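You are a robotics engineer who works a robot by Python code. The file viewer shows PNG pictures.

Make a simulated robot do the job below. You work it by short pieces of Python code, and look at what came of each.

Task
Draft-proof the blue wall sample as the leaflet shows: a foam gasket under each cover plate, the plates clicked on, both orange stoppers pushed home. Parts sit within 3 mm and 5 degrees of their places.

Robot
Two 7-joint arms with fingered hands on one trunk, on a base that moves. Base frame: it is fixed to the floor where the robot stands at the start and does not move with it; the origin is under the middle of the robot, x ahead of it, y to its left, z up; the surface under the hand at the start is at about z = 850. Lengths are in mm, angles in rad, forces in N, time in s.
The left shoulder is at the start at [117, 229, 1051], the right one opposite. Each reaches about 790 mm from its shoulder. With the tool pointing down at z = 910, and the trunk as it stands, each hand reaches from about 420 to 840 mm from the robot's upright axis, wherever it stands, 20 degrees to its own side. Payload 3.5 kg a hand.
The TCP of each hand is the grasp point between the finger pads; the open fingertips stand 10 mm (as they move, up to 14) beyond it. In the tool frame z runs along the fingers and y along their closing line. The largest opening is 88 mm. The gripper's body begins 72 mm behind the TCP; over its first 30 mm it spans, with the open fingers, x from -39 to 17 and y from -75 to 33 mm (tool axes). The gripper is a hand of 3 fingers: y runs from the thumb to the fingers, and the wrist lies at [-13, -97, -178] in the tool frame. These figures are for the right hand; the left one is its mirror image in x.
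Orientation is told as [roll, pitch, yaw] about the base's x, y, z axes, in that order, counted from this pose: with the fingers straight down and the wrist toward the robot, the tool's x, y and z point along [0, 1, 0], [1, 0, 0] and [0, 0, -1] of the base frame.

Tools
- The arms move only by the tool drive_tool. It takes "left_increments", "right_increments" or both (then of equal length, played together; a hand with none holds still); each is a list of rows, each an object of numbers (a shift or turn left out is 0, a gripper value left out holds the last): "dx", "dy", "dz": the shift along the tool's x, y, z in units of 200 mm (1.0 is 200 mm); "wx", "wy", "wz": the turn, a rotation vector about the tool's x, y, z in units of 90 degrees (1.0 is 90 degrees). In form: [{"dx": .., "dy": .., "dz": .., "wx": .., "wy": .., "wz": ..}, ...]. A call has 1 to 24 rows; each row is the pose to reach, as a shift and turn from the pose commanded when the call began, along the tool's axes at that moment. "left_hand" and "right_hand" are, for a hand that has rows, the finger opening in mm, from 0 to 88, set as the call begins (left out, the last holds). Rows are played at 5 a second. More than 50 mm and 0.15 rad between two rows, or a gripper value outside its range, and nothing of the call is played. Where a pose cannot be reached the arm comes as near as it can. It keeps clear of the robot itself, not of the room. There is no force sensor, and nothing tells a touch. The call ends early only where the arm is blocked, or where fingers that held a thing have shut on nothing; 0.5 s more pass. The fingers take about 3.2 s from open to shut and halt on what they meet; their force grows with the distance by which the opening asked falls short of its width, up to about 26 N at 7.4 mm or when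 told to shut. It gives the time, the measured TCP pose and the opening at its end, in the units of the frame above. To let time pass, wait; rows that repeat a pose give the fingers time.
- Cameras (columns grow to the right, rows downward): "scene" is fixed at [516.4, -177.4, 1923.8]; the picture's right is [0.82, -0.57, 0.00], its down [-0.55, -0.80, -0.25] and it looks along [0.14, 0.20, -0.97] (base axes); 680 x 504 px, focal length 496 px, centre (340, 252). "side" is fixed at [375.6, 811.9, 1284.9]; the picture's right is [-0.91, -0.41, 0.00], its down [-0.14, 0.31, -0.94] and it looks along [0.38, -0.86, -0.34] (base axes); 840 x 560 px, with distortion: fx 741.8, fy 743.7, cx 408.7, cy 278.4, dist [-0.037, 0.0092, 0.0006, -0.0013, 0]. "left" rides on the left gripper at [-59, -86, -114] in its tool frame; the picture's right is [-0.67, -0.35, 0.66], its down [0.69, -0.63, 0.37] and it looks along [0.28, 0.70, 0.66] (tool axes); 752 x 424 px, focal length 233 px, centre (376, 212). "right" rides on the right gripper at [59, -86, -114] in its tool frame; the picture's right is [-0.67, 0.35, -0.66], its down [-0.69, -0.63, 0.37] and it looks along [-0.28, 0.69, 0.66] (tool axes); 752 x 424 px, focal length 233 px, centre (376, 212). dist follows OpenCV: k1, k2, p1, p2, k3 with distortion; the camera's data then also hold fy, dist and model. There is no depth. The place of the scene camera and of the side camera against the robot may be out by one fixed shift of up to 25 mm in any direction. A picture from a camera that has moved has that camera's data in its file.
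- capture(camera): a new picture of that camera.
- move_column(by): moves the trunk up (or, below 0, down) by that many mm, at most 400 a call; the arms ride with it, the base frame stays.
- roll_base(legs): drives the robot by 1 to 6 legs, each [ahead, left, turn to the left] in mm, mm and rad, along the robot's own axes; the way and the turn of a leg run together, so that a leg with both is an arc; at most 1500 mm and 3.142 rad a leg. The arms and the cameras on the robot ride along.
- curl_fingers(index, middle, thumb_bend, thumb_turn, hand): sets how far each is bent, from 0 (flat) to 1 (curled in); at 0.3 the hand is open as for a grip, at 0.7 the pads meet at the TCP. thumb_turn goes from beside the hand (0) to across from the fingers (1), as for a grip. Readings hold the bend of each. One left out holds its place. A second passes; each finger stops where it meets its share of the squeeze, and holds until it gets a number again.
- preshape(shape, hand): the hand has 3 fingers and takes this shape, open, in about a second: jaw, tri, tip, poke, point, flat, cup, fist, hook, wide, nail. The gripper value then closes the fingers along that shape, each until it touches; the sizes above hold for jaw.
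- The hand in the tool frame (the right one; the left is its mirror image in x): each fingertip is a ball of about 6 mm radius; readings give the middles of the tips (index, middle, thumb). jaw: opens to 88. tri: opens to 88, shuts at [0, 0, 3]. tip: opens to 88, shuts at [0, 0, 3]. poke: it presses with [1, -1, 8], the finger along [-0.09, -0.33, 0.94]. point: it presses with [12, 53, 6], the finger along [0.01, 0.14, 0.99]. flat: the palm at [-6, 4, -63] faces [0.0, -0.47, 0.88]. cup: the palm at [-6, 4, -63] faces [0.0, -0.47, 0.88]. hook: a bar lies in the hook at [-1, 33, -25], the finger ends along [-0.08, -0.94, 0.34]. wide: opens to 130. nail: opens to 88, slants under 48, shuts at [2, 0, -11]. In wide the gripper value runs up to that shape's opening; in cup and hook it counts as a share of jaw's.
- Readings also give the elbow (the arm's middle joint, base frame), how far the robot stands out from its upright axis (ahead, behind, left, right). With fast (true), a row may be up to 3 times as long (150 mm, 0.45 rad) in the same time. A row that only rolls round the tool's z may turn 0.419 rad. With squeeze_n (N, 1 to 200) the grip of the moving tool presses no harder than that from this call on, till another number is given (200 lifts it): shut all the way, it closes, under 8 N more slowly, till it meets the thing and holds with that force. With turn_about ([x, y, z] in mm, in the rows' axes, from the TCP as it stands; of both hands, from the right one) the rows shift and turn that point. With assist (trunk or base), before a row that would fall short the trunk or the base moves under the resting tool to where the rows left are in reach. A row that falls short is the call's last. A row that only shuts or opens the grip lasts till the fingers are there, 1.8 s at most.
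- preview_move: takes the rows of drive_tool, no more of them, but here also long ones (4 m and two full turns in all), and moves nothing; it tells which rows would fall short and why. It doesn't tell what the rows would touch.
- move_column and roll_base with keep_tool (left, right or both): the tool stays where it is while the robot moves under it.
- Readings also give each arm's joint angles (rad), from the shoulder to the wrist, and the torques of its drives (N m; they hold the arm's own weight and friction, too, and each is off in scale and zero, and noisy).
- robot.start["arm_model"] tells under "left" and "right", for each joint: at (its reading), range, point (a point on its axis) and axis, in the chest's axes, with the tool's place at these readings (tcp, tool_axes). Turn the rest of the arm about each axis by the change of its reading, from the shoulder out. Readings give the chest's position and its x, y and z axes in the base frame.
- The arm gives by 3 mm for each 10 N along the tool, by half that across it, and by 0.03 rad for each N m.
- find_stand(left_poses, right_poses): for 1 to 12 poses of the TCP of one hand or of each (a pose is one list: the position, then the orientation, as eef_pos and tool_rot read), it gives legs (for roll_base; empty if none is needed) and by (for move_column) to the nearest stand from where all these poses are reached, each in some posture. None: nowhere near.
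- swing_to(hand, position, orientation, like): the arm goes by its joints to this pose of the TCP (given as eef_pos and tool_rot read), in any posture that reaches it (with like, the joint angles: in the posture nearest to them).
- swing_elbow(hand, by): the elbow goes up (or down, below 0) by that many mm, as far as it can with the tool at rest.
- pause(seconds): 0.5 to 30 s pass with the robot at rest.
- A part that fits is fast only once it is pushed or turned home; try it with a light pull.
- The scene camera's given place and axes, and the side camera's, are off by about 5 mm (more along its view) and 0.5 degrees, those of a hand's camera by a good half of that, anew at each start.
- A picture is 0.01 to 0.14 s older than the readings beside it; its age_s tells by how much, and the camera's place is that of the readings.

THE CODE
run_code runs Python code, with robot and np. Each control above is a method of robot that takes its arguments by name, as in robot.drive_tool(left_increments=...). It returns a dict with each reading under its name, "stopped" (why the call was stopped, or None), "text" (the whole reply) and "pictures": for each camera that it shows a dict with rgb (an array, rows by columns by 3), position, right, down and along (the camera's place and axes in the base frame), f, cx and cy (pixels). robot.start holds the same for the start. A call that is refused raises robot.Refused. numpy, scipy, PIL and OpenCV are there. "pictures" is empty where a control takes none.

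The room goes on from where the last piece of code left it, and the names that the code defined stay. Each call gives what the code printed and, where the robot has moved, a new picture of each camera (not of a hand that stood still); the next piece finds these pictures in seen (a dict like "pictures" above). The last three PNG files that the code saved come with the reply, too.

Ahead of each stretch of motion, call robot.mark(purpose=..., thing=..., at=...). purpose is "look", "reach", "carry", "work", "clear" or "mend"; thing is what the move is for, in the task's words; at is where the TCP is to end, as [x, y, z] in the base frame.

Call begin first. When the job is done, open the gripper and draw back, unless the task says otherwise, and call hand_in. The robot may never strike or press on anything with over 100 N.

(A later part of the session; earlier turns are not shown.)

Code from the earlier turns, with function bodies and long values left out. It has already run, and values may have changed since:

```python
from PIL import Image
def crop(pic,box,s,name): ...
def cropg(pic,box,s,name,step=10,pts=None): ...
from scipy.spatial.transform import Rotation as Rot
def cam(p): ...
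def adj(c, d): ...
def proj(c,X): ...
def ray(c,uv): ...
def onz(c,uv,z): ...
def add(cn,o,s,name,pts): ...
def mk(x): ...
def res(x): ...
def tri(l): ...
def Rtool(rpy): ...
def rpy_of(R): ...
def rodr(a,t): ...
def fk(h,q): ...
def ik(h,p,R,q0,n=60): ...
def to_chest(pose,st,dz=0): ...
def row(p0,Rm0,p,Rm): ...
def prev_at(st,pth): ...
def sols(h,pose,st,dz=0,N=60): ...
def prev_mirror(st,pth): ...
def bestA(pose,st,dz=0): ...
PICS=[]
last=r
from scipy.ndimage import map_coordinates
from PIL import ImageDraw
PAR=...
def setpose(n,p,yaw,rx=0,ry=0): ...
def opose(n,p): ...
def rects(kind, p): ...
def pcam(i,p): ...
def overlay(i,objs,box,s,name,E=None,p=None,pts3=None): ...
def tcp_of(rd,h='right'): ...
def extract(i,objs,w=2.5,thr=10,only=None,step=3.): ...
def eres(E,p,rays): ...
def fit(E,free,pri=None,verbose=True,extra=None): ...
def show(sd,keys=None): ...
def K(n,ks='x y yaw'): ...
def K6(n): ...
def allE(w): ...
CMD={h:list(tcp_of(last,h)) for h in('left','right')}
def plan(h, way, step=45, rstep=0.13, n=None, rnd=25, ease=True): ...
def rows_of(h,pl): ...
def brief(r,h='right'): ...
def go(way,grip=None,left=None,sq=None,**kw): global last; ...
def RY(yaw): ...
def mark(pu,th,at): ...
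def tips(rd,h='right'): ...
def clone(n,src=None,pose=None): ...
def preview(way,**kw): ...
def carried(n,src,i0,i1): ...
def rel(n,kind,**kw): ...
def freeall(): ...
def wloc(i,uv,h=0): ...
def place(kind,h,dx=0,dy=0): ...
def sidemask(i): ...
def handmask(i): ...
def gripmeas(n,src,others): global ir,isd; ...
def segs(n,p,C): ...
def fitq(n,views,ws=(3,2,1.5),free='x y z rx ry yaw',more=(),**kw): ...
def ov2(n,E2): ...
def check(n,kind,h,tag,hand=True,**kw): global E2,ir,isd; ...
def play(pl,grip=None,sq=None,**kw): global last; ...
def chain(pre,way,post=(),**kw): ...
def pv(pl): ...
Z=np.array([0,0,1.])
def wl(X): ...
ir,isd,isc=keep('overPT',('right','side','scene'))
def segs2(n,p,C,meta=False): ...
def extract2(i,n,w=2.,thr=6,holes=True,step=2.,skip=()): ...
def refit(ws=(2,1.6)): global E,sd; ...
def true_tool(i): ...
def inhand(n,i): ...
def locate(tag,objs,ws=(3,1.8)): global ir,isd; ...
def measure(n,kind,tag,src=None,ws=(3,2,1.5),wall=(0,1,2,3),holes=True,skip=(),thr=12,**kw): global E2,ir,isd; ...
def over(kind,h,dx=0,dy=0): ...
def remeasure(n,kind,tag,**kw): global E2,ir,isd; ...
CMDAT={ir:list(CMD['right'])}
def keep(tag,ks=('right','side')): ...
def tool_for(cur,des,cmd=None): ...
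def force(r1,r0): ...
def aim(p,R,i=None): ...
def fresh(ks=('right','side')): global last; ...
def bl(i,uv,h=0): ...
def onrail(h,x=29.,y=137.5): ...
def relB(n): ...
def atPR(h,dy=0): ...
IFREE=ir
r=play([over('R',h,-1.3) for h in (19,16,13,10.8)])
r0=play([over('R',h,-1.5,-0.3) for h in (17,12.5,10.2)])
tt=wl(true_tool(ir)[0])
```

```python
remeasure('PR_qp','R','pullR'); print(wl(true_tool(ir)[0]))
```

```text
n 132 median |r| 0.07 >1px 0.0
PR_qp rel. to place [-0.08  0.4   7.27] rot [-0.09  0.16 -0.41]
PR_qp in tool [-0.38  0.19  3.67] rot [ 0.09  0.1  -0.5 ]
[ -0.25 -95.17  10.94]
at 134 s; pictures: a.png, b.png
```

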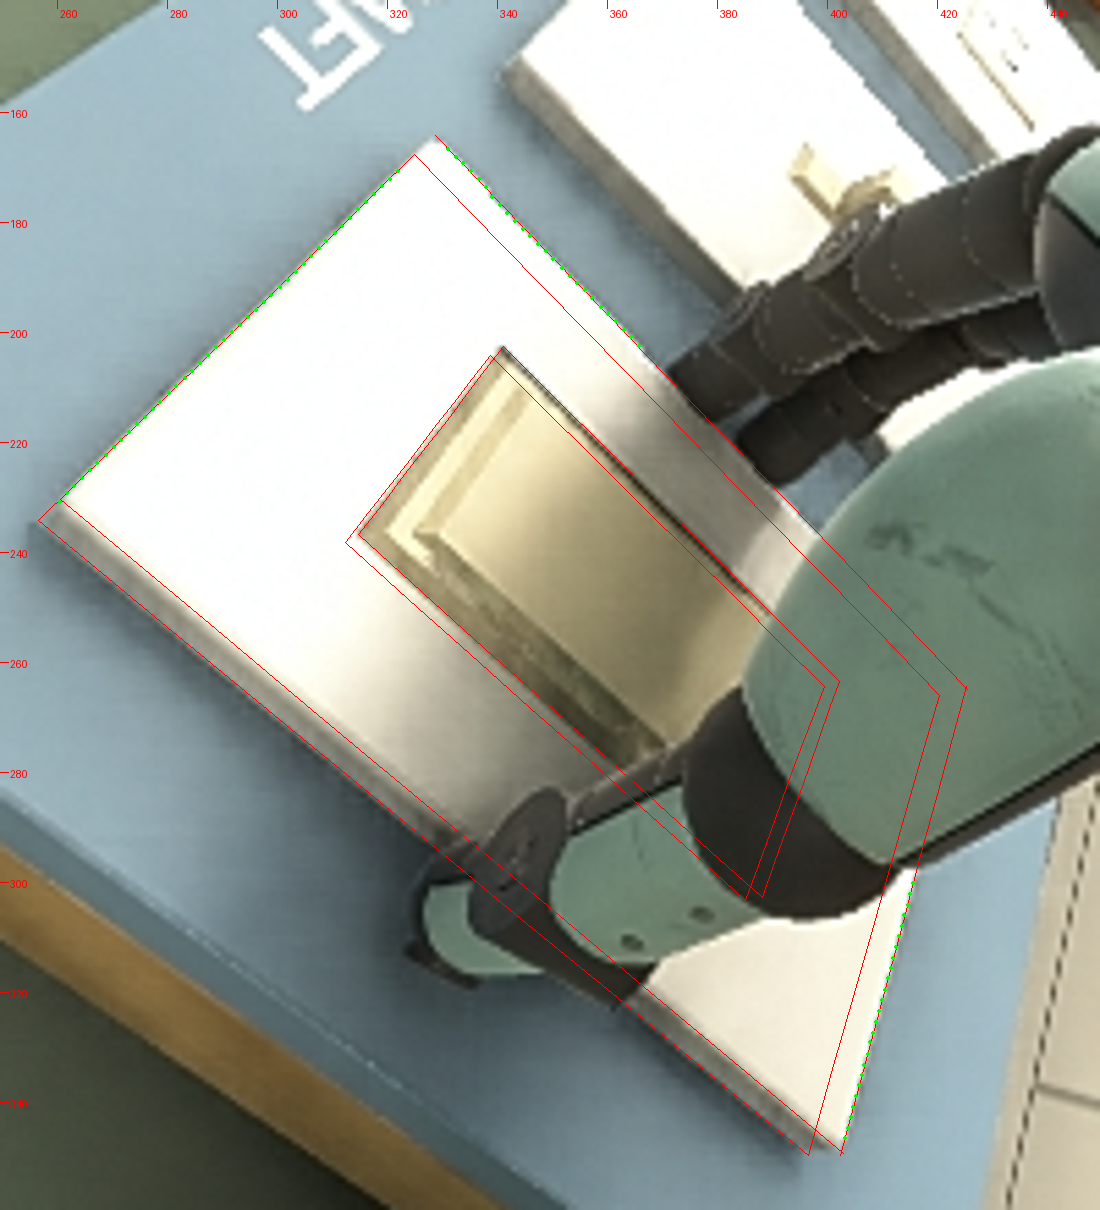

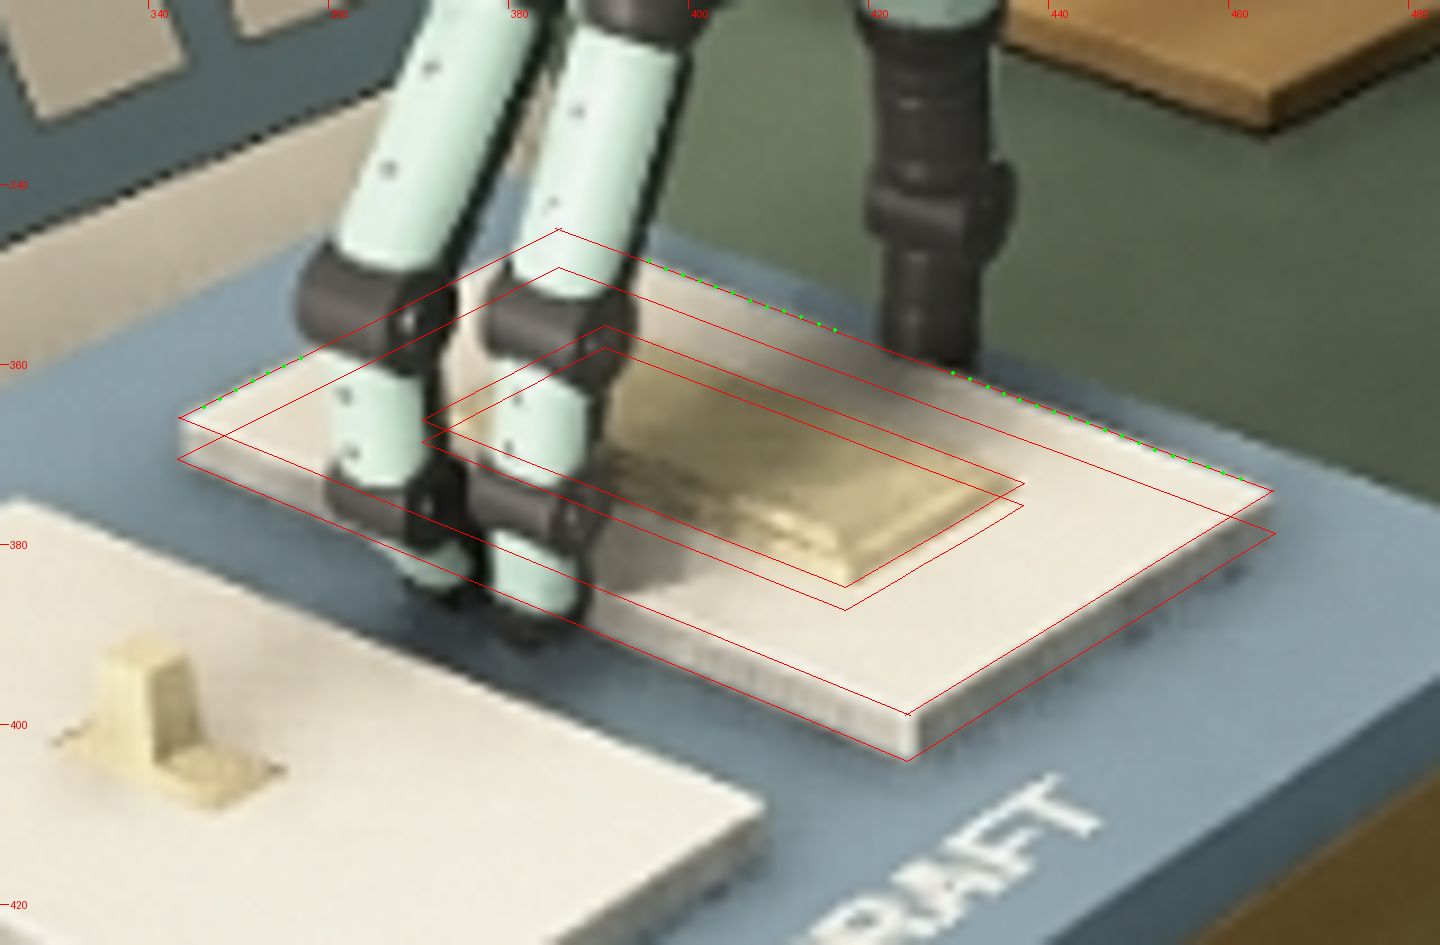

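```python
PLATES=['PT_qp','PD_qp','PR_qp']
S0=[np.array([652,-428,884.]),np.array([728,-453,884.])]
cand=[]
for i,(tag,k,pic,rd) in enumerate(PICS):
    if k not in('right','left'): continue
    try: c=pcam(i,PAR)
    except Exception as e: continue
    for s,X in enumerate(S0):
        z=(X-c['C'])@c['R'][2]
        if z<30: continue
        u=proj(c,X)
        if 15<u[0]<737 and 15<u[1]<409 and not handmask(i)[int(u[1]),int(u[0])]: cand.append((round(z),i,s,tag,u.round(0),round(np.linalg.norm(X-c['C']))))
for x in sorted(cand,key=lambda x:x[0]): print(x)
def sheet(items,name,r=36,s=6,cols=4):
    ims=[]
    for i,u in items:
        u=np.array(u).astype(int); im=cropg(PICS[i][2],(u[0]-r,u[1]-r,u[0]+r,u[1]+r),s,'/tmp/t.jpg',10); ImageDraw.Draw(im).text((30,30),str(i),fill='yellow'); ims.append(im)
    W=ims[0].width; o=Image.new('RGB',(W*cols,W*((len(ims)+cols-1)//cols)))
    for k,im in enumerate(ims): o.paste(im,(k%cols*W,k//cols*W))
    o.save(name)
sheet([(x[1],x[4]) for x in sorted(cand,key=lambda x:x[0])[:12]],'a.png')
cropg(PICS[96][2],(435,290,535,390),11,'b.png')
cropg(PICS[105][2],(85,295,185,450),8,'c.png')
```

```text
(110, 30, 0, 'liftGT', array([309., 409.]), 148)
(173, 54, 1, 'gripPT', array([454., 318.]), 199)
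(175, 52, 1, 'atPT', array([452., 319.]), 200)
(189, 56, 1, 'liftPT', array([429., 316.]), 212)
(192, 49, 1, 'overPT', array([420., 320.]), 214)
(419, 5, 1, 'swing', array([440., 317.]), 474)
at 134 s; pictures: a.png, b.png, c.png
```

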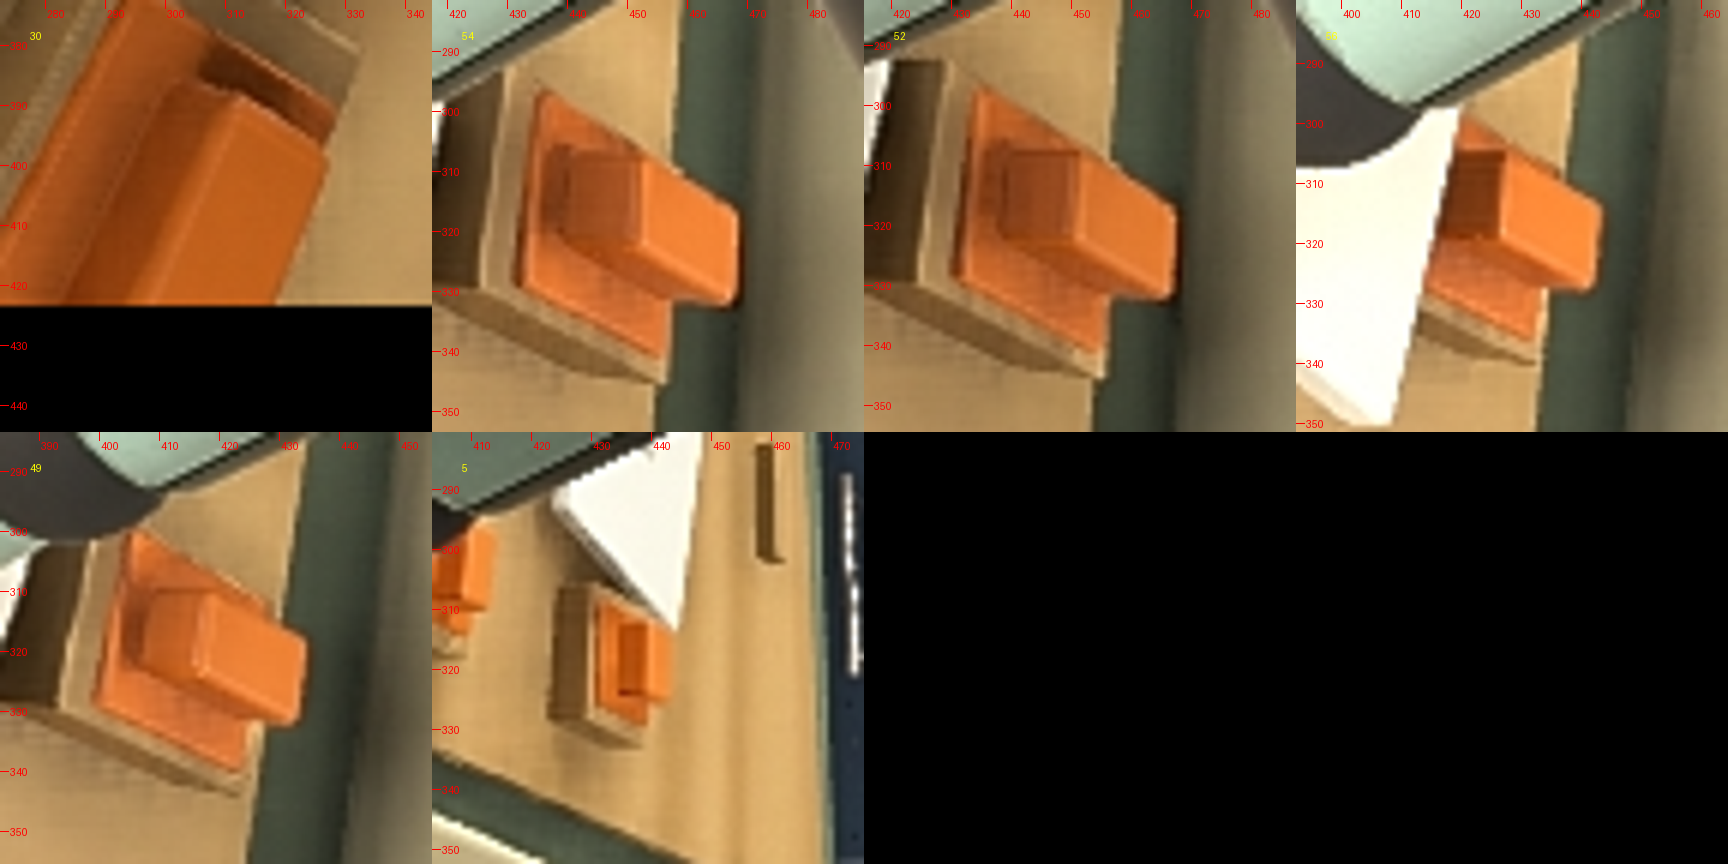

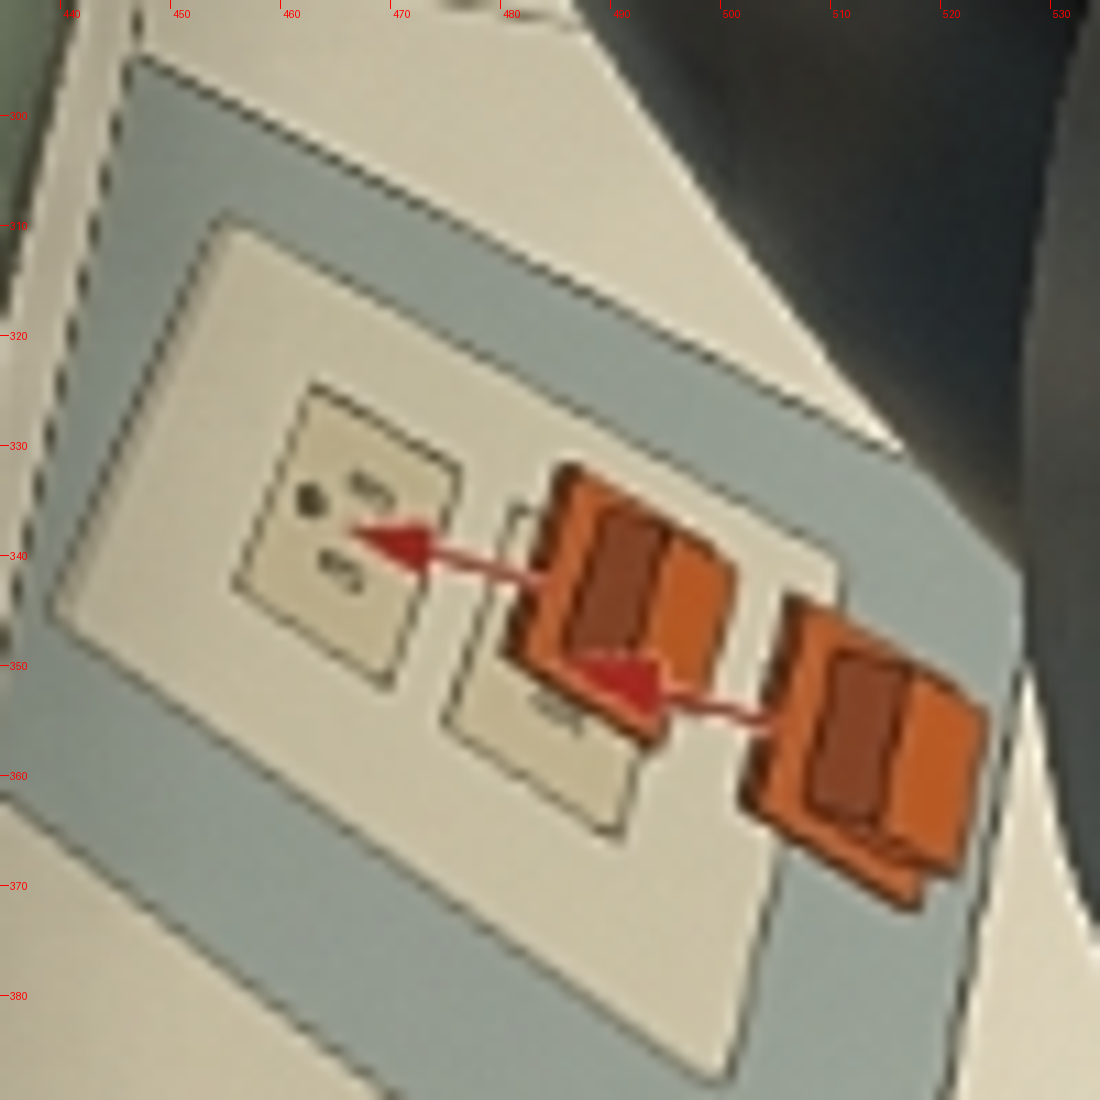

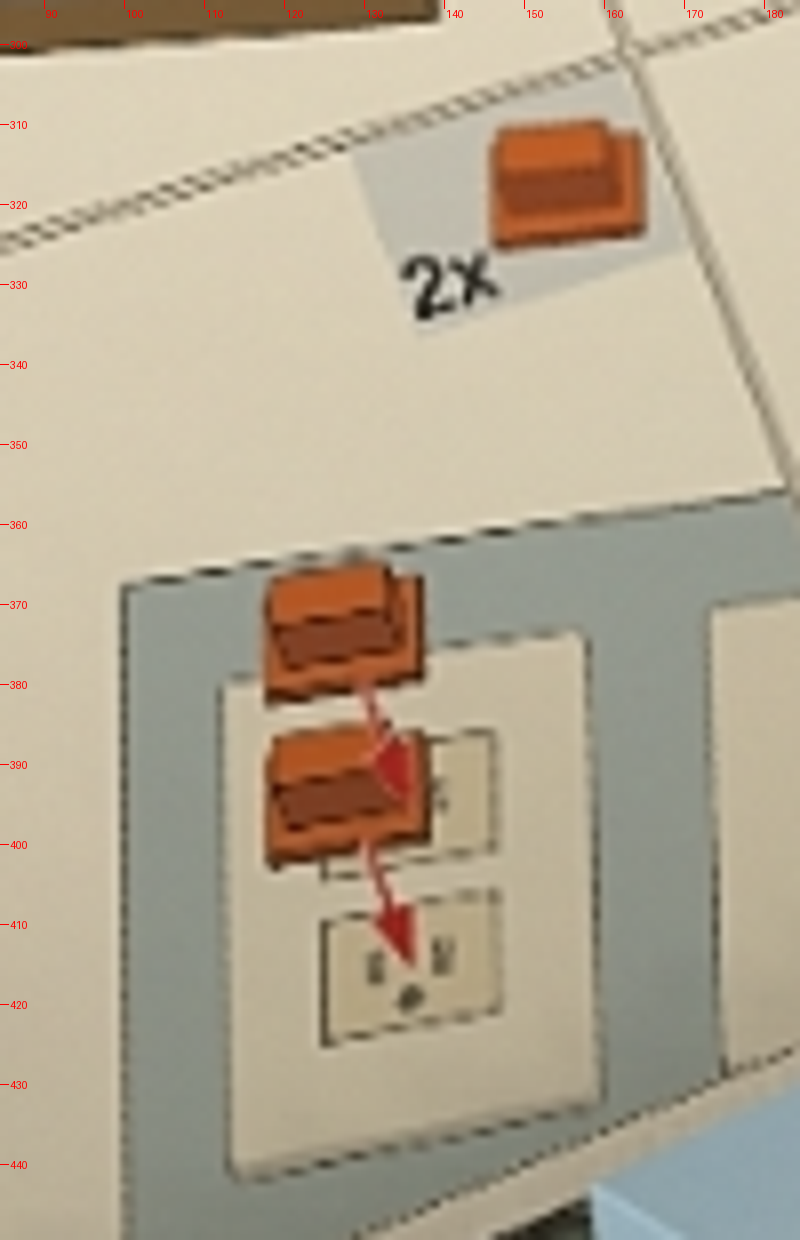

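```python
import cv2, itertools
print([(i,PICS[i][0],PICS[i][1]) for i in range(0,10)])
for uv in [(436.3,297.3),(432.5,329.5),(456,341.5)]: print('fl',bl(54,np.array(uv),20))
for uv in [(452.5,308),(452.5,323),(468.5,333),(469.5,317.5)]: print('top',bl(54,np.array(uv),32))
cropg(PICS[3][2] if PICS[3][1]=='side' else PICS[105][2],(485,215,575,265),14,'a.png')
cropg(PICS[30][2],(250,340,370,424),9,'b.png')
```

```text
[(0, 'start', 'scene'), (1, 'start', 'right'), (2, 'start', 'left'), (3, 'start', 'side'), (4, 'swing', 'scene'), (5, 'swing', 'right'), (6, 'swing', 'left'), (7, 'swing', 'side'), (8, 'roll', 'scene'), (9, 'roll', 'right')]
fl [  30.38 -141.56]
fl [   7.52 -141.68]
fl [   7.77 -170.49]
top [  23.93 -145.62]
top [  14.19 -146.99]
top [  13.72 -167.16]
top [  24.77 -167.66]
at 134 s; pictures: a.png, b.png
```

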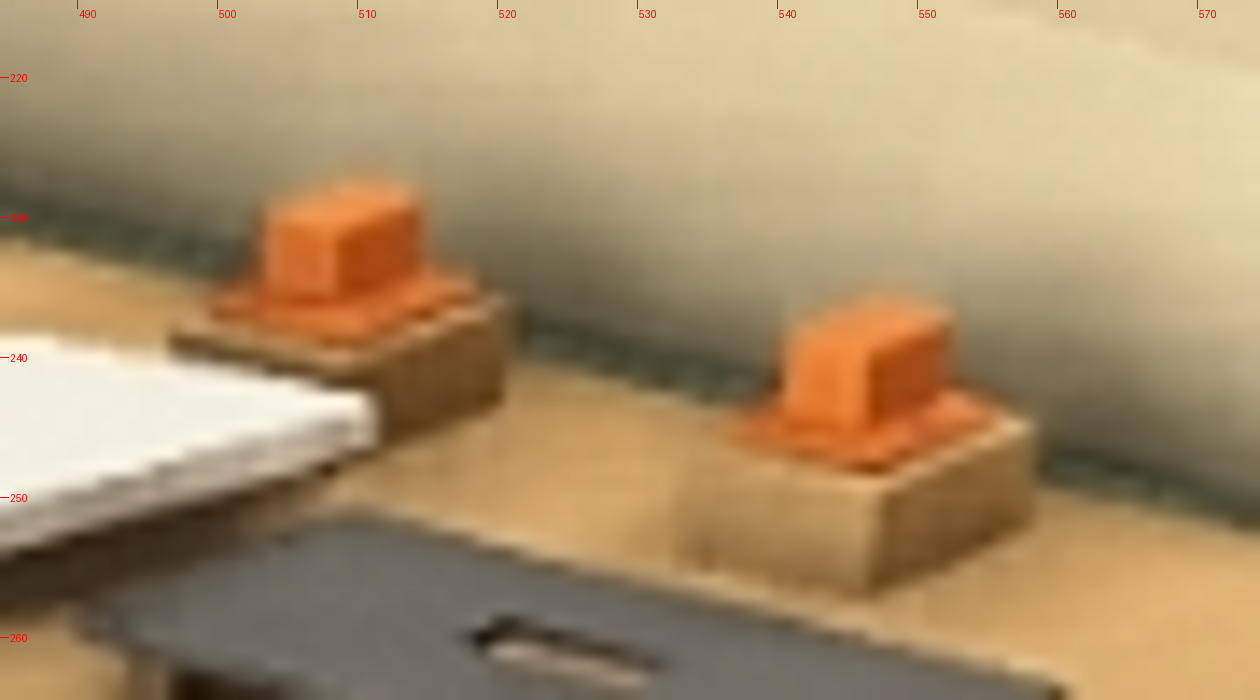

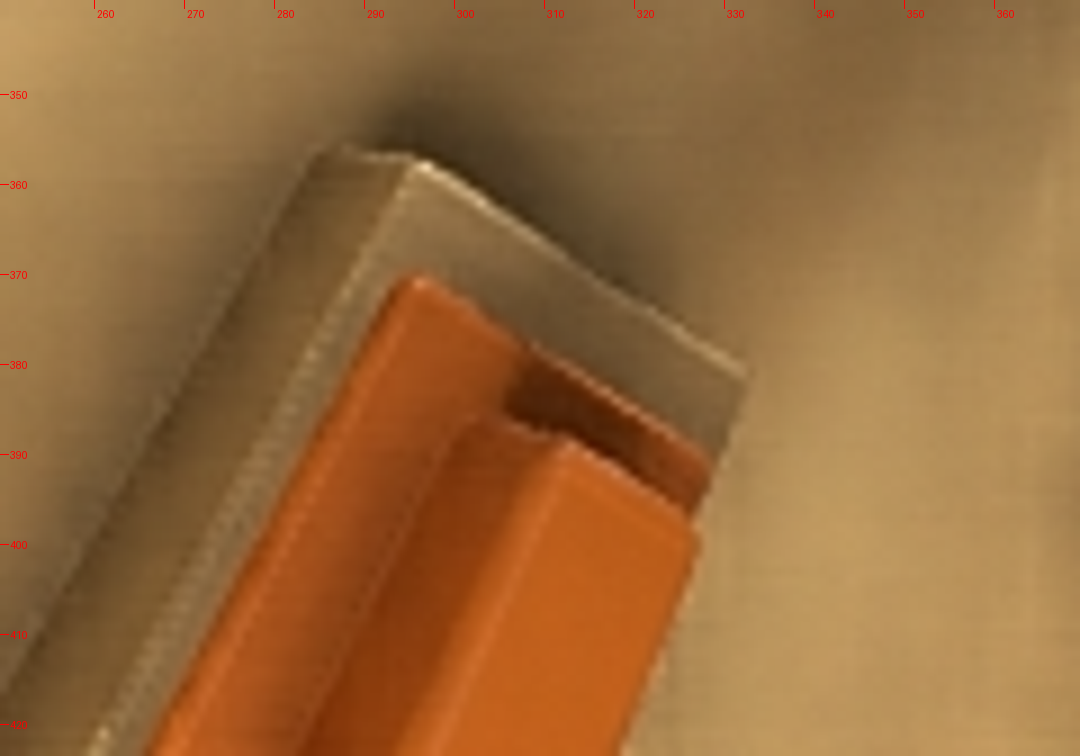

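```python
PAR.update(sfx=24.,sfy=30.,sft=2.5,srx=11.,sry=22.,srh=15.,srr=1.0,sfr=0.6)
_segs_pl=segs if not '_segs_pl' in globals() else _segs_pl
BE=[]
for ax in range(3):
    o=[a for a in range(3) if a!=ax]
    for s1 in(-1,1):
        for s2 in(-1,1): BE.append((ax,o[0],s1,o[1],s2))
def sboxes(p): return [(np.array([0,0,p['sft']/2]),np.array([p['sfx'],p['sfy'],p['sft']])/2,p['sfr']),(np.array([0,0,p['srh']/2]),np.array([p['srx'],p['sry'],p['srh']])/2,p['srr'])]
def segsS(n,p,C,meta=False):
    t,R=opose(n,p); Cl=R.T@(C-t); out=[]; mt=[]; I=np.eye(3)
    for c,h,r in sboxes(p):
        hc=h-r
        for ax,a,s1,b,s2 in BE:
            M=c+s1*hc[a]*I[a]+s2*hc[b]*I[b]; v=Cl-M
            f1=v[a]*s1>0; f2=v[b]*s2>0; sil=f1!=f2
            if sil:
                nn=np.cross(I[ax],v); nn/=np.linalg.norm(nn)
                if nn@(s1*I[a]+s2*I[b])<0: nn=-nn
            else: nn=(s1*I[a]+s2*I[b])*.707
            out.append([M-hc[ax]*I[ax]+r*nn,M+hc[ax]*I[ax]+r*nn]); mt.append((sil,f1 and f2,R@nn))
    o=np.array(out)@R.T+t
    return (o,mt) if meta else o
def segs(n,p,C): return segsS(n,p,C) if n[0]=='S' else _segs_pl(n,p,C)
def orange(c): c=np.asarray(c,float); return (c[...,0]-c[...,1])/(c[...,0]+c[...,1]+25)
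def hullsS(n,c):
    SS,mt=segsS(n,PAR,c['C'],True)
    return [cv2.convexHull(proj(c,SS[k*12:k*12+12].reshape(-1,3)).astype(np.float32)) for k in range(2)]
def extractS(i,n,w=2.,step=1.3,usemask=False,omin=.17):
    c=pcam(i,PAR); img=PICS[i][2]['rgb'].astype(float); H,W=img.shape[:2]; SS,mt=segsS(n,PAR,c['C'],True); hs=hullsS(n,c); E=[]
    ts=np.arange(-w-1.5,w+1.51,.25); m=handmask(i) if usemask else None
    for j,((A,B),(sil,fr,nw)) in enumerate(zip(SS,mt)):
        if not sil: continue
        ua,ub=proj(c,A),proj(c,B); L=np.linalg.norm(ub-ua)
        if L<3.5: continue
        t=(ub-ua)/L; nn=np.array([-t[1],t[0]]); M=(A+B)/2
        if (proj(c,M+nw)-proj(c,M))@nn<0: nn=-nn
        pts=[]; k=max(2,int((L-2)/step)+1)
        for s in np.linspace(1,L-1,k):
            u=ua+t*s
            if not(4<u[0]<W-4 and 4<u[1]<H-4): continue
            if m is not None and m[int(u[1]),int(u[0])]: continue
            if cv2.pointPolygonTest(hs[1-j//12],(float(u[0]+nn[0]),float(u[1]+nn[1])),True)>-1.3: continue
            G=u-.5+ts[:,None,None]*nn+np.array([-.5,0,.5])[None,:,None]*t
            pr=np.stack([map_coordinates(img[...,q],[G[...,1],G[...,0]],order=1).mean(1) for q in range(3)],-1)
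            o=orange(pr); g=o[:-6]-o[6:]; a=int(np.argmax(g))+3
            lo_,hi_=max(0,a-7),min(len(ts)-1,a+7)
            if o[lo_]<omin or o[hi_]>o[lo_]-.07 or o[hi_]>.2 or a<5 or a>len(ts)-6: continue
            ci,co=pr[lo_],pr[hi_]; al=(pr[lo_:hi_+1]-co)@(ci-co)/((ci-co)@(ci-co))
            x=np.where((al[:-1]>=.5)&(al[1:]<.5))[0]
            if len(x)==0: continue
            x=x[np.argmin(abs(x+lo_-a))]; pts.append(u+nn*(ts[lo_+x]+.25*(al[x]-.5)/(al[x]-al[x+1])))
        if len(pts)>=2: E.append((i,n,j,np.array(pts)))
    return E
def ovS(items,E,name,r=30,s=9,cols=3,pts3=None,lines3=None):
    ims=[]
    for it in items:
        i,n=it[:2]; rr=it[2] if len(it)>2 else r; ss=2*r*s/(2*rr)
        c=pcam(i,PAR); t,R=opose(n,PAR); u=proj(c,t+R[:,2]*4).astype(int); box=(u[0]-rr,u[1]-rr,u[0]+rr,u[1]+rr); im=cropg(PICS[i][2],box,ss,'/tmp/t.jpg',10); dr=ImageDraw.Draw(im); o=np.array(box[:2]); dr.text((40,30),f'{i} {n}',fill='yellow')
        SS,mt=segsS(n,PAR,c['C'],True)
        for (A,B),(sil,fr,_) in zip(SS,mt):
            if sil or fr: dr.line([tuple(v) for v in (proj(c,np.array([A,B]))-o)*ss],fill=(0,80,255) if sil else (255,255,255),width=1)
        for e in E:
            if e[0]==i:
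                for v in (e[3]-o)*ss: dr.ellipse([v[0]-1.5,v[1]-1.5,v[0]+1.5,v[1]+1.5],fill=(0,255,0))
        for X in (pts3 if pts3 is not None else []):
            v=(proj(c,X[:3])-o)*ss; q=(X[3]*c['f']/((X[:3]-c['C'])@c['R'][2])*ss) if len(X)>3 else 3; dr.ellipse([v[0]-q,v[1]-q,v[0]+q,v[1]+q],outline=(255,255,0))
        for Ln,col in (lines3 or []): dr.line([tuple(v) for v in (proj(c,np.array(Ln))-o)*ss],fill=col,width=1)
        ims.append(im)
    W=2*r*s; cols=min(cols,len(ims)); o=Image.new('RGB',(W*cols,W*((len(ims)+cols-1)//cols)))
    for k,im in enumerate(ims): o.paste(im,(k%cols*W,k//cols*W))
    o.save(name)
tB,RB=opose('B',PAR)
clone('S2_0',pose=(tB+RB@np.array([19,-156.3,17.5]),RB)); clone('S1_0',pose=(tB+RB@np.array([-61,-156.3,17.5]),RB))
VS={'S2_0':[0,3,5,49,52,54,105],'S1_0':[0,3,30,105]}
for w in (3,2,1.5):
    ES=[e for n in VS for i in VS[n] for e in extractS(i,n,w,usemask=PICS[i][1]=='right')]
    sd=fit(ES,K('S1_0','x y z yaw')+K('S2_0','x y z yaw')+'sfx sfy sft srx sry srh'.split(),pri={'sft':(2.5,.5),'S1_0.yaw':(-18.1,2),'S2_0.yaw':(-18.1,2)},extra=lambda p:[(p['S1_0.z']-p['S2_0.z'])/.1])
show(sd)
ovS([(54,'S2_0'),(49,'S2_0'),(30,'S1_0',45),(105,'S2_0',15),(105,'S1_0',15),(0,'S1_0',15)],ES,'a.png')
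for n in VS: print(n,RB.T@(opose(n,PAR)[0]-tB))
```

```text
n 515 median |r| 0.204 >1px 0.085
n 528 median |r| 0.224 >1px 0.072
n 525 median |r| 0.224 >1px 0.078
S1_0 x=650.80(0.11) y=-432.00(0.14) z=872.82(0.16) yaw=-18.75(0.53)
S2_0 x=726.88(0.06) y=-456.74(0.15) z=872.86(0.16) yaw=-18.07(0.38)
dims sfx=23.44(0.15) sfy=29.17(0.27) sft=3.72(0.22) srx=11.80(0.14) sry=21.50(0.42) srh=15.20(0.18)
S2_0 [  20.35 -160.69   14.83]
S1_0 [ -59.64 -160.88   14.79]
at 134 s; pictures: a.png
```

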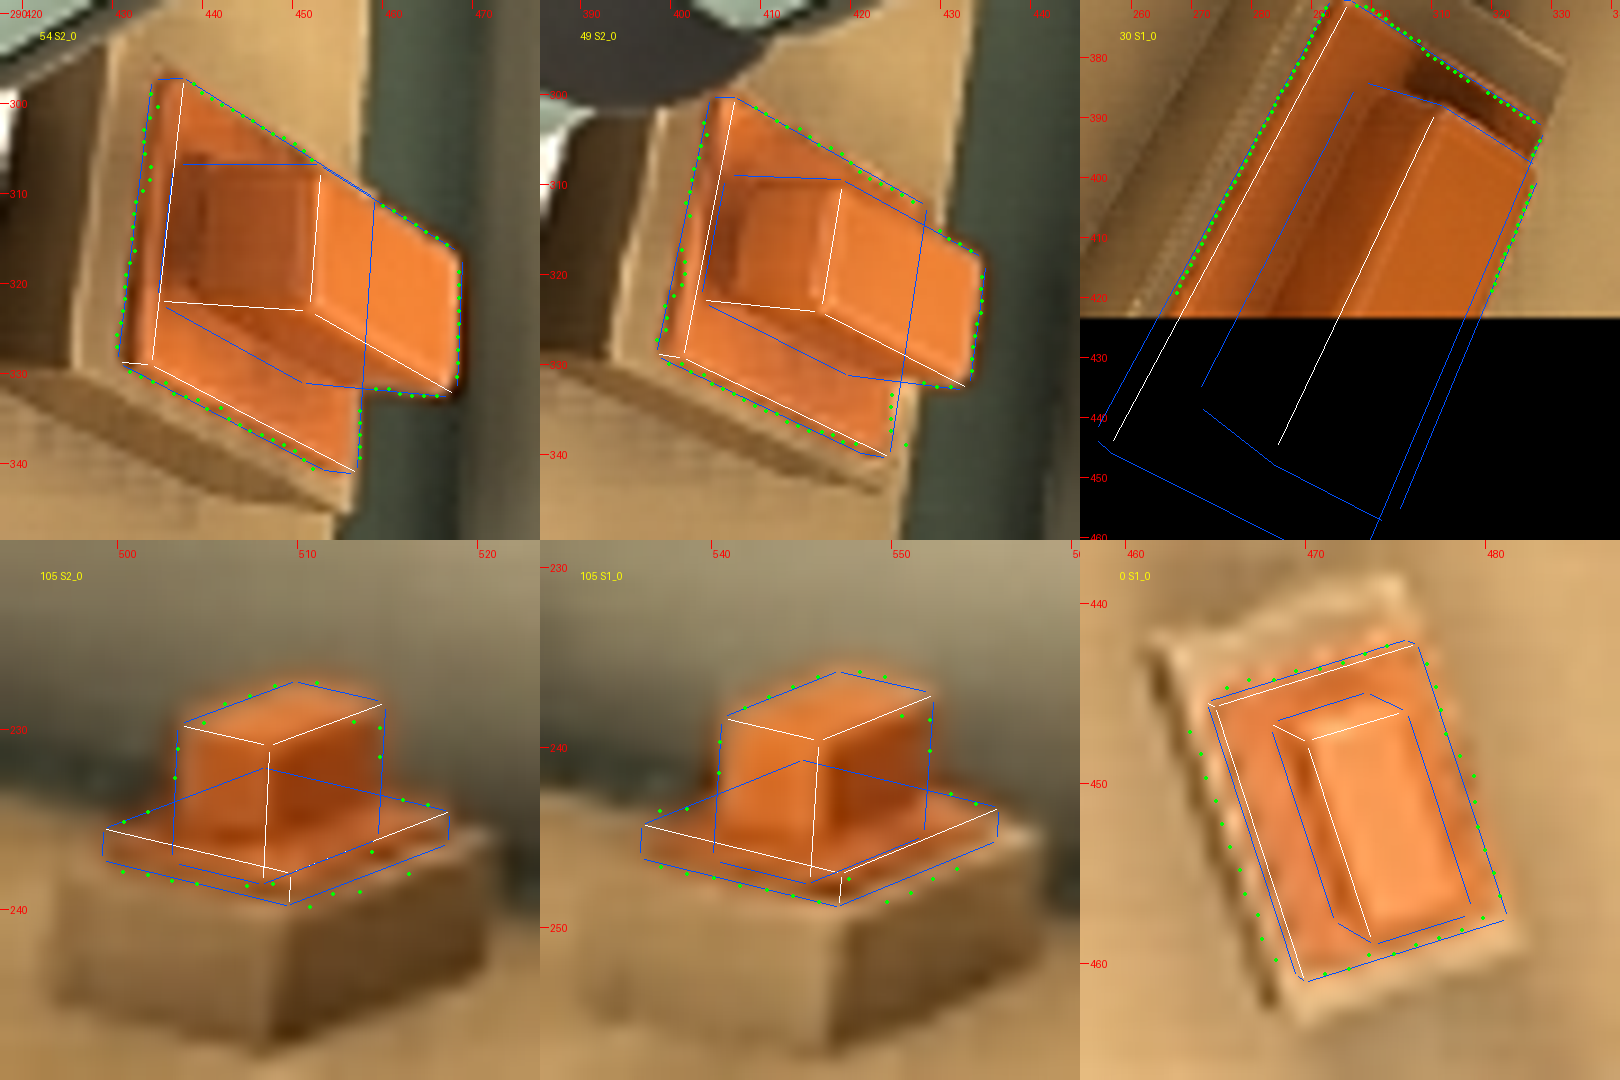

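```python
PAR.update(sfx=24.,sfy=30.,sft=2.8,srx=12.,sry=22.,srh=14.8)
for n in VS: PAR[n+'.z']=873.3; PAR[n+'.yaw']=-18.1
YS=-18.1
def atS(n,h,dx=0,dy=0,corr=True):
    t,R=opose(n,PAR); p=t+R@np.array([dx,1.3+dy,h])
    return aim(p,RY(YS)) if corr else (p,RY(YS))
p,R=CMD['right']
far=place('D',0,19.4,0.15)[0]; near=place('D',0,-19.55,0.15)[0]
for S,dst in (('S2_0',far),('S1_0',far),('S1_0',near),('S2_0',near)):
    pl=[(p+Z*35,R),(np.array([660,-10,950.]),RY(50)),(atS(S,60,corr=False)[0],RY(YS)),atS(S,13,corr=False),atS(S,70,corr=False),(np.array([655,-10,965.]),RY(-17)),(dst+np.array([-15,-70,62.]),RY(-15.83)),(dst+Z*45,RY(-15.83)),(dst+Z*12,RY(-15.83))]
    print(robot.preview_move(right_increments=rows_of('right',pl))['text'][:700]); print()
```

```text
every row is in reach
right fingertips at the last pose, as now bent (base frame): [[773.0, 336.0, 905.0], [769.0, 322.0, 906.0], [695.0, 353.0, 906.0]]

every row is in reach
right fingertips at the last pose, as now bent (base frame): [[773.0, 336.0, 905.0], [769.0, 322.0, 906.0], [695.0, 353.0, 906.0]]

every row is in reach
right fingertips at the last pose, as now bent (base frame): [[735.0, 346.0, 905.0], [732.0, 333.0, 906.0], [658.0, 363.0, 906.0]]

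every row is in reach
right fingertips at the last pose, as now bent (base frame): [[735.0, 346.0, 905.0], [732.0, 333.0, 906.0], [658.0, 363.0, 906.0]]
at 134 s; pictures: scene, side
```

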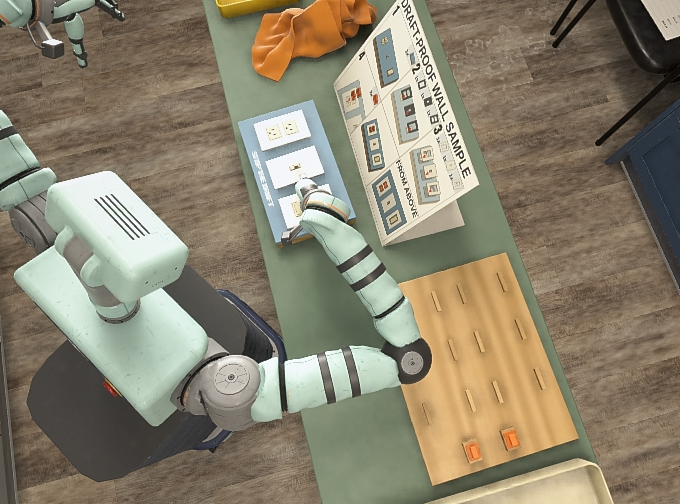

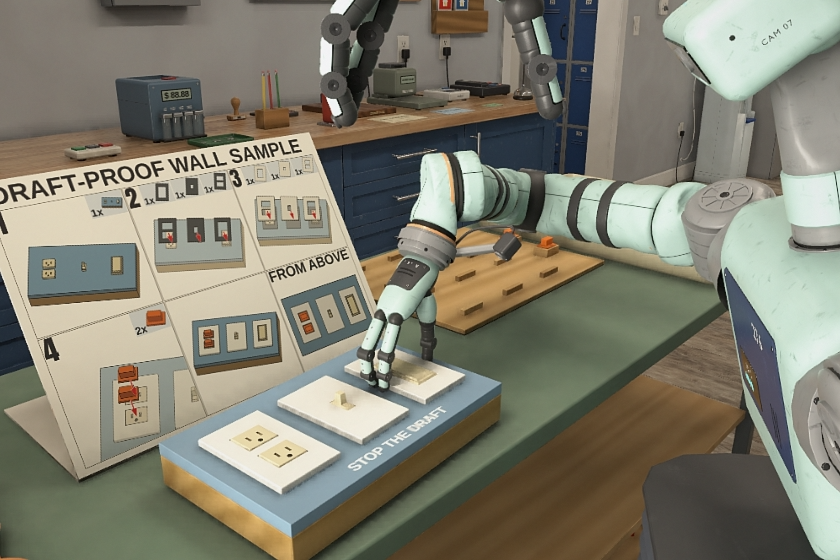

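```python
IW=IFREE
p,R=CMD['right']
up=[(p-Z*0.5,R),(p+Z*3,R),(p+Z*18,R)]
hov=atS('S2_0',32,corr=False)
sv=CMD['right']; CMD['right']=list(up[-1])
pl=chain([],[(p+np.array([-3,-20,36.]),RY(71)),([655,-10,950],RY(50)),([690,-300,945],RY(5)),(hov[0]+np.array([-4,14,28.]),RY(-16.5)),(hov[0]+Z*10,hov[1])],post=[hov],rnd=28)
CMD['right']=sv
print(np.array([x[0] for x in pl]).round(0))
if pv(up+pl):
    mark('clear','rocker cover plate',up[-1][0]); play(up,grip=78,sq=200)
    mark('reach','first orange stopper',atS('S2_0',14,corr=False)[0]); play(pl,grip=27)
```

```text
[[ 661.  147.  940.]
 [ 659.  107.  947.]
 [ 658.   64.  948.]
 [ 656.   21.  949.]
 [ 657.  -21.  950.]
 [ 662.  -64.  949.]
 [ 667. -107.  948.]
 [ 672. -149.  948.]
 [ 677. -192.  947.]
 [ 682. -234.  946.]
 [ 687. -276.  945.]
 [ 694. -319.  943.]
 [ 704. -360.  940.]
 [ 714. -402.  937.]
 [ 723. -441.  928.]
 [ 727. -456.  915.]
 [ 727. -456.  905.]]
20 every row is in reach
t 135.7 stopped None pos [662.1 163.5 927.8] rpy [ 0.06  0.11 74.37] err [-1.16 -0.34 -0.23] [ 0.06 -0.22  0.17] w 77.8 tips [[5.0, 44.4, 4.4], [-8.7, 45.0, 3.2], [-0.3, -45.2, 3.1]] 
   q [1.531, 1.051, -0.822, 2.105, 1.906, -1.473, 0.754] tau [11.62, 3.59, 5.75, -0.53, -0.16, 0.27, 0.01] elbow [631.3, -210.0, 1023.9] chest [241.1, 125.6, 1030.6]
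t 140.0 stopped None pos [ 727.3 -455.6  905.4] rpy [ -0.17   0.11 -18.05] err [ 0.02 -0.09  0.1 ] [-0.13  0.16  0.05] w 25.5 tips [[4.7, 19.1, 4.0], [-8.8, 19.0, 3.8], [-0.2, -19.2, 3.1]] 
   q [1.03, 2.29, -1.306, 1.609, 2.248, -0.621, 0.314] tau [2.15, 9.67, 5.02, -2.95, -0.08, 0.3, 0.06] elbow [370.6, -354.1, 1178.8] chest [241.4, 124.4, 1030.4]
at 140 s; pictures: scene, right, side
```

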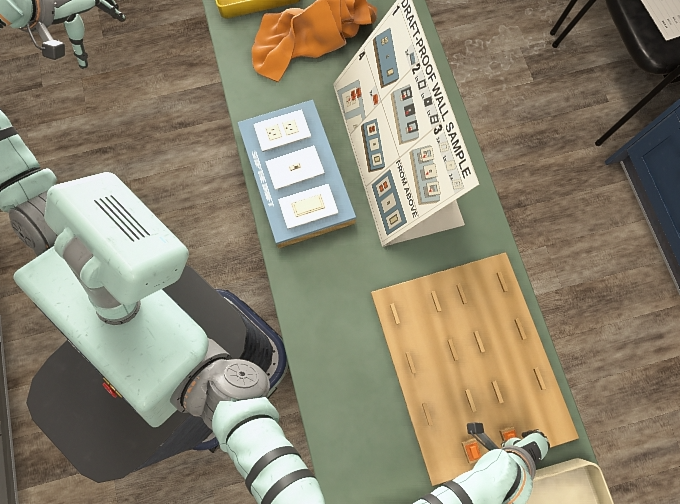

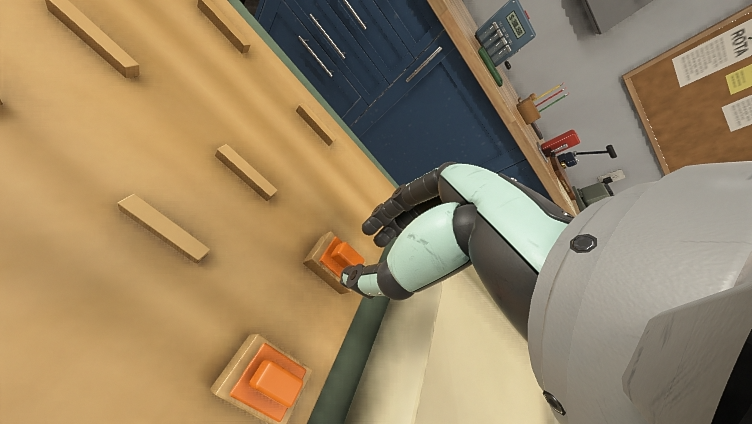

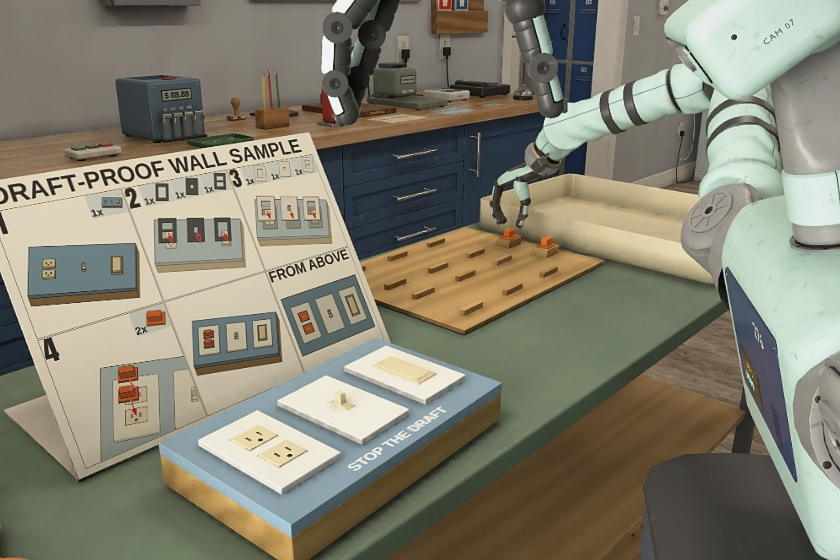

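```python
ir,isd=keep('hovS2'); IS_H=ir
for w in (4,2.5): s1=fit(extract(ir,['B'],w)+[e for n in VS for e in extractS(ir,n,w)],K6(f'pic{ir}'),pri={f'pic{ir}.{j}':(0,.8) for j in range(3)})
show(s1)
VS={'S2_0':[0,3,5,49,52,54,105,ir],'S1_0':[0,3,30,105,ir]}
for w in (2,1.5):
    ES=[e for n in VS for i in VS[n] for e in extractS(i,n,w,usemask=(PICS[i][1]=='right' and i!=ir))]+extract(ir,['B'],2)
    sd=fit(ES,K('S1_0','x y z yaw')+K('S2_0','x y z yaw')+'sfx sfy sft srx sry srh'.split()+K6(f'pic{ir}'),pri={'sft':(2.5,.5),'S1_0.yaw':(-18.1,2),'S2_0.yaw':(-18.1,2),**{f'pic{ir}.{j}':(0,.8) for j in range(3)}},extra=lambda p:[(p['S1_0.z']-p['S2_0.z'])/.1])
show(sd)
ovS([(ir,'S2_0',36),(ir,'S1_0',55)],ES,'a.png',r=40,s=11,pts3=tips(last))
def inS(n,i):
    tp,TR=true_tool(i); t,R=opose(n,PAR); v=TR.T@(t-tp); e=Rot.from_matrix((TR@RY(0).T).T@R).as_euler('xyz',degrees=True); print(n,'in tool',v,'rot',e); return v,e
inS('S2_0',ir); print(true_tool(ir)[0],CMDAT[ir][0])
```

```text
n 293 median |r| 0.146 >1px 0.092
n 317 median |r| 0.126 >1px 0.063
pic124 0=1.02(0.28) 1=0.77(0.28) 2=-1.10(0.16) 3=0.04(0.09) 4=0.08(0.09) 5=0.02(0.06)
n 856 median |r| 0.208 >1px 0.076
n 849 median |r| 0.212 >1px 0.068
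S1_0 x=650.92(0.09) y=-431.92(0.10) z=873.03(0.14) yaw=-18.29(0.31)
S2_0 x=726.88(0.05) y=-456.72(0.13) z=873.09(0.14) yaw=-18.20(0.34)
dims sfx=23.69(0.10) sfy=29.32(0.17) sft=3.40(0.18) srx=11.78(0.13) sry=21.29(0.26) srh=14.98(0.16)
pic124 0=0.71(0.30) 1=1.03(0.30) 2=-0.70(0.24) 3=0.02(0.09) 4=-0.00(0.09) 5=-0.03(0.07)
S2_0 in tool [ 0.33 -0.01 31.62] rot [ 0.15 -0.03 -0.03]
[ 726.83 -456.96  904.72] [ 727.28 -455.51  905.3 ]
at 140 s; pictures: a.png
```

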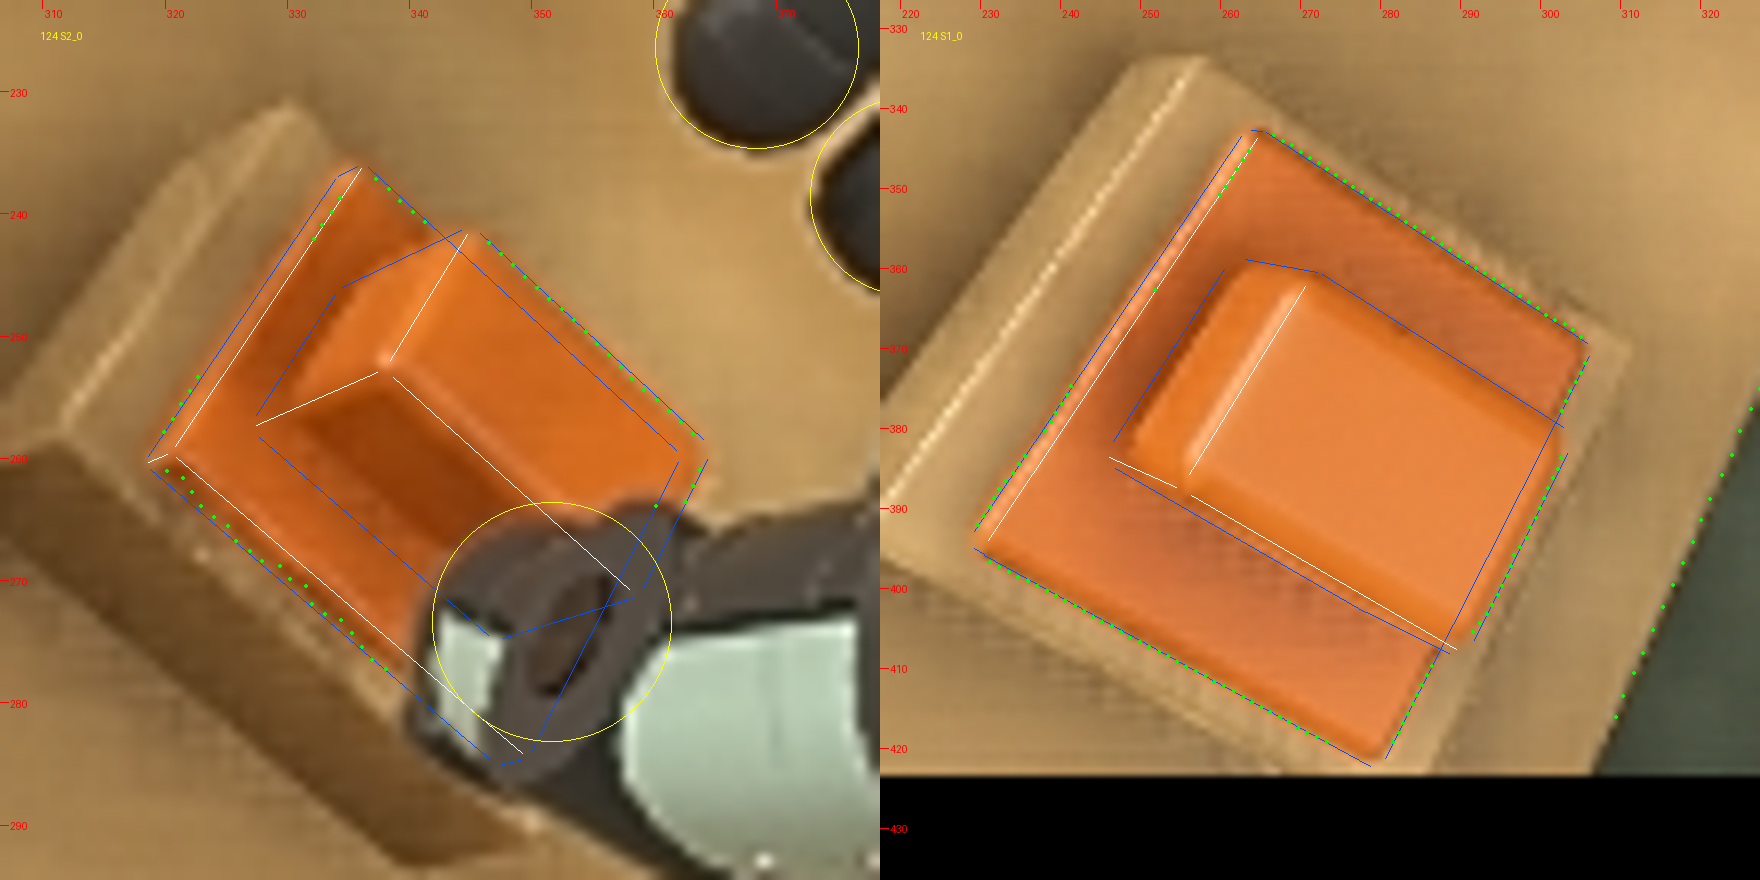

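```python
IFREE=ir; YS=-18.2; r0=last
r=play([atS('S2_0',h,0,0.2) for h in (25,18,13.6)]); force(r,r0)
```

```text
t 140.9 stopped None pos [ 730.  -453.9  888.1] rpy [  0.4    0.   -18.05] err [ 2.2  -0.06  0.82] [ 0.25 -0.05  0.08] w 25.5 tips [[4.7, 19.1, 4.0], [-8.8, 19.0, 3.8], [-0.2, -19.2, 3.1]] 
   q [1.018, 2.271, -1.335, 1.625, 2.224, -0.559, 0.312] tau [1.8, 10.22, 4.86, -2.76, -0.08, 0.32, 0.07] elbow [372.8, -353.0, 1175.6] chest [241.4, 124.4, 1030.4]
force on hand [ 1.2  -0.17 -0.65]
at 141 s; pictures: scene, right, side
```

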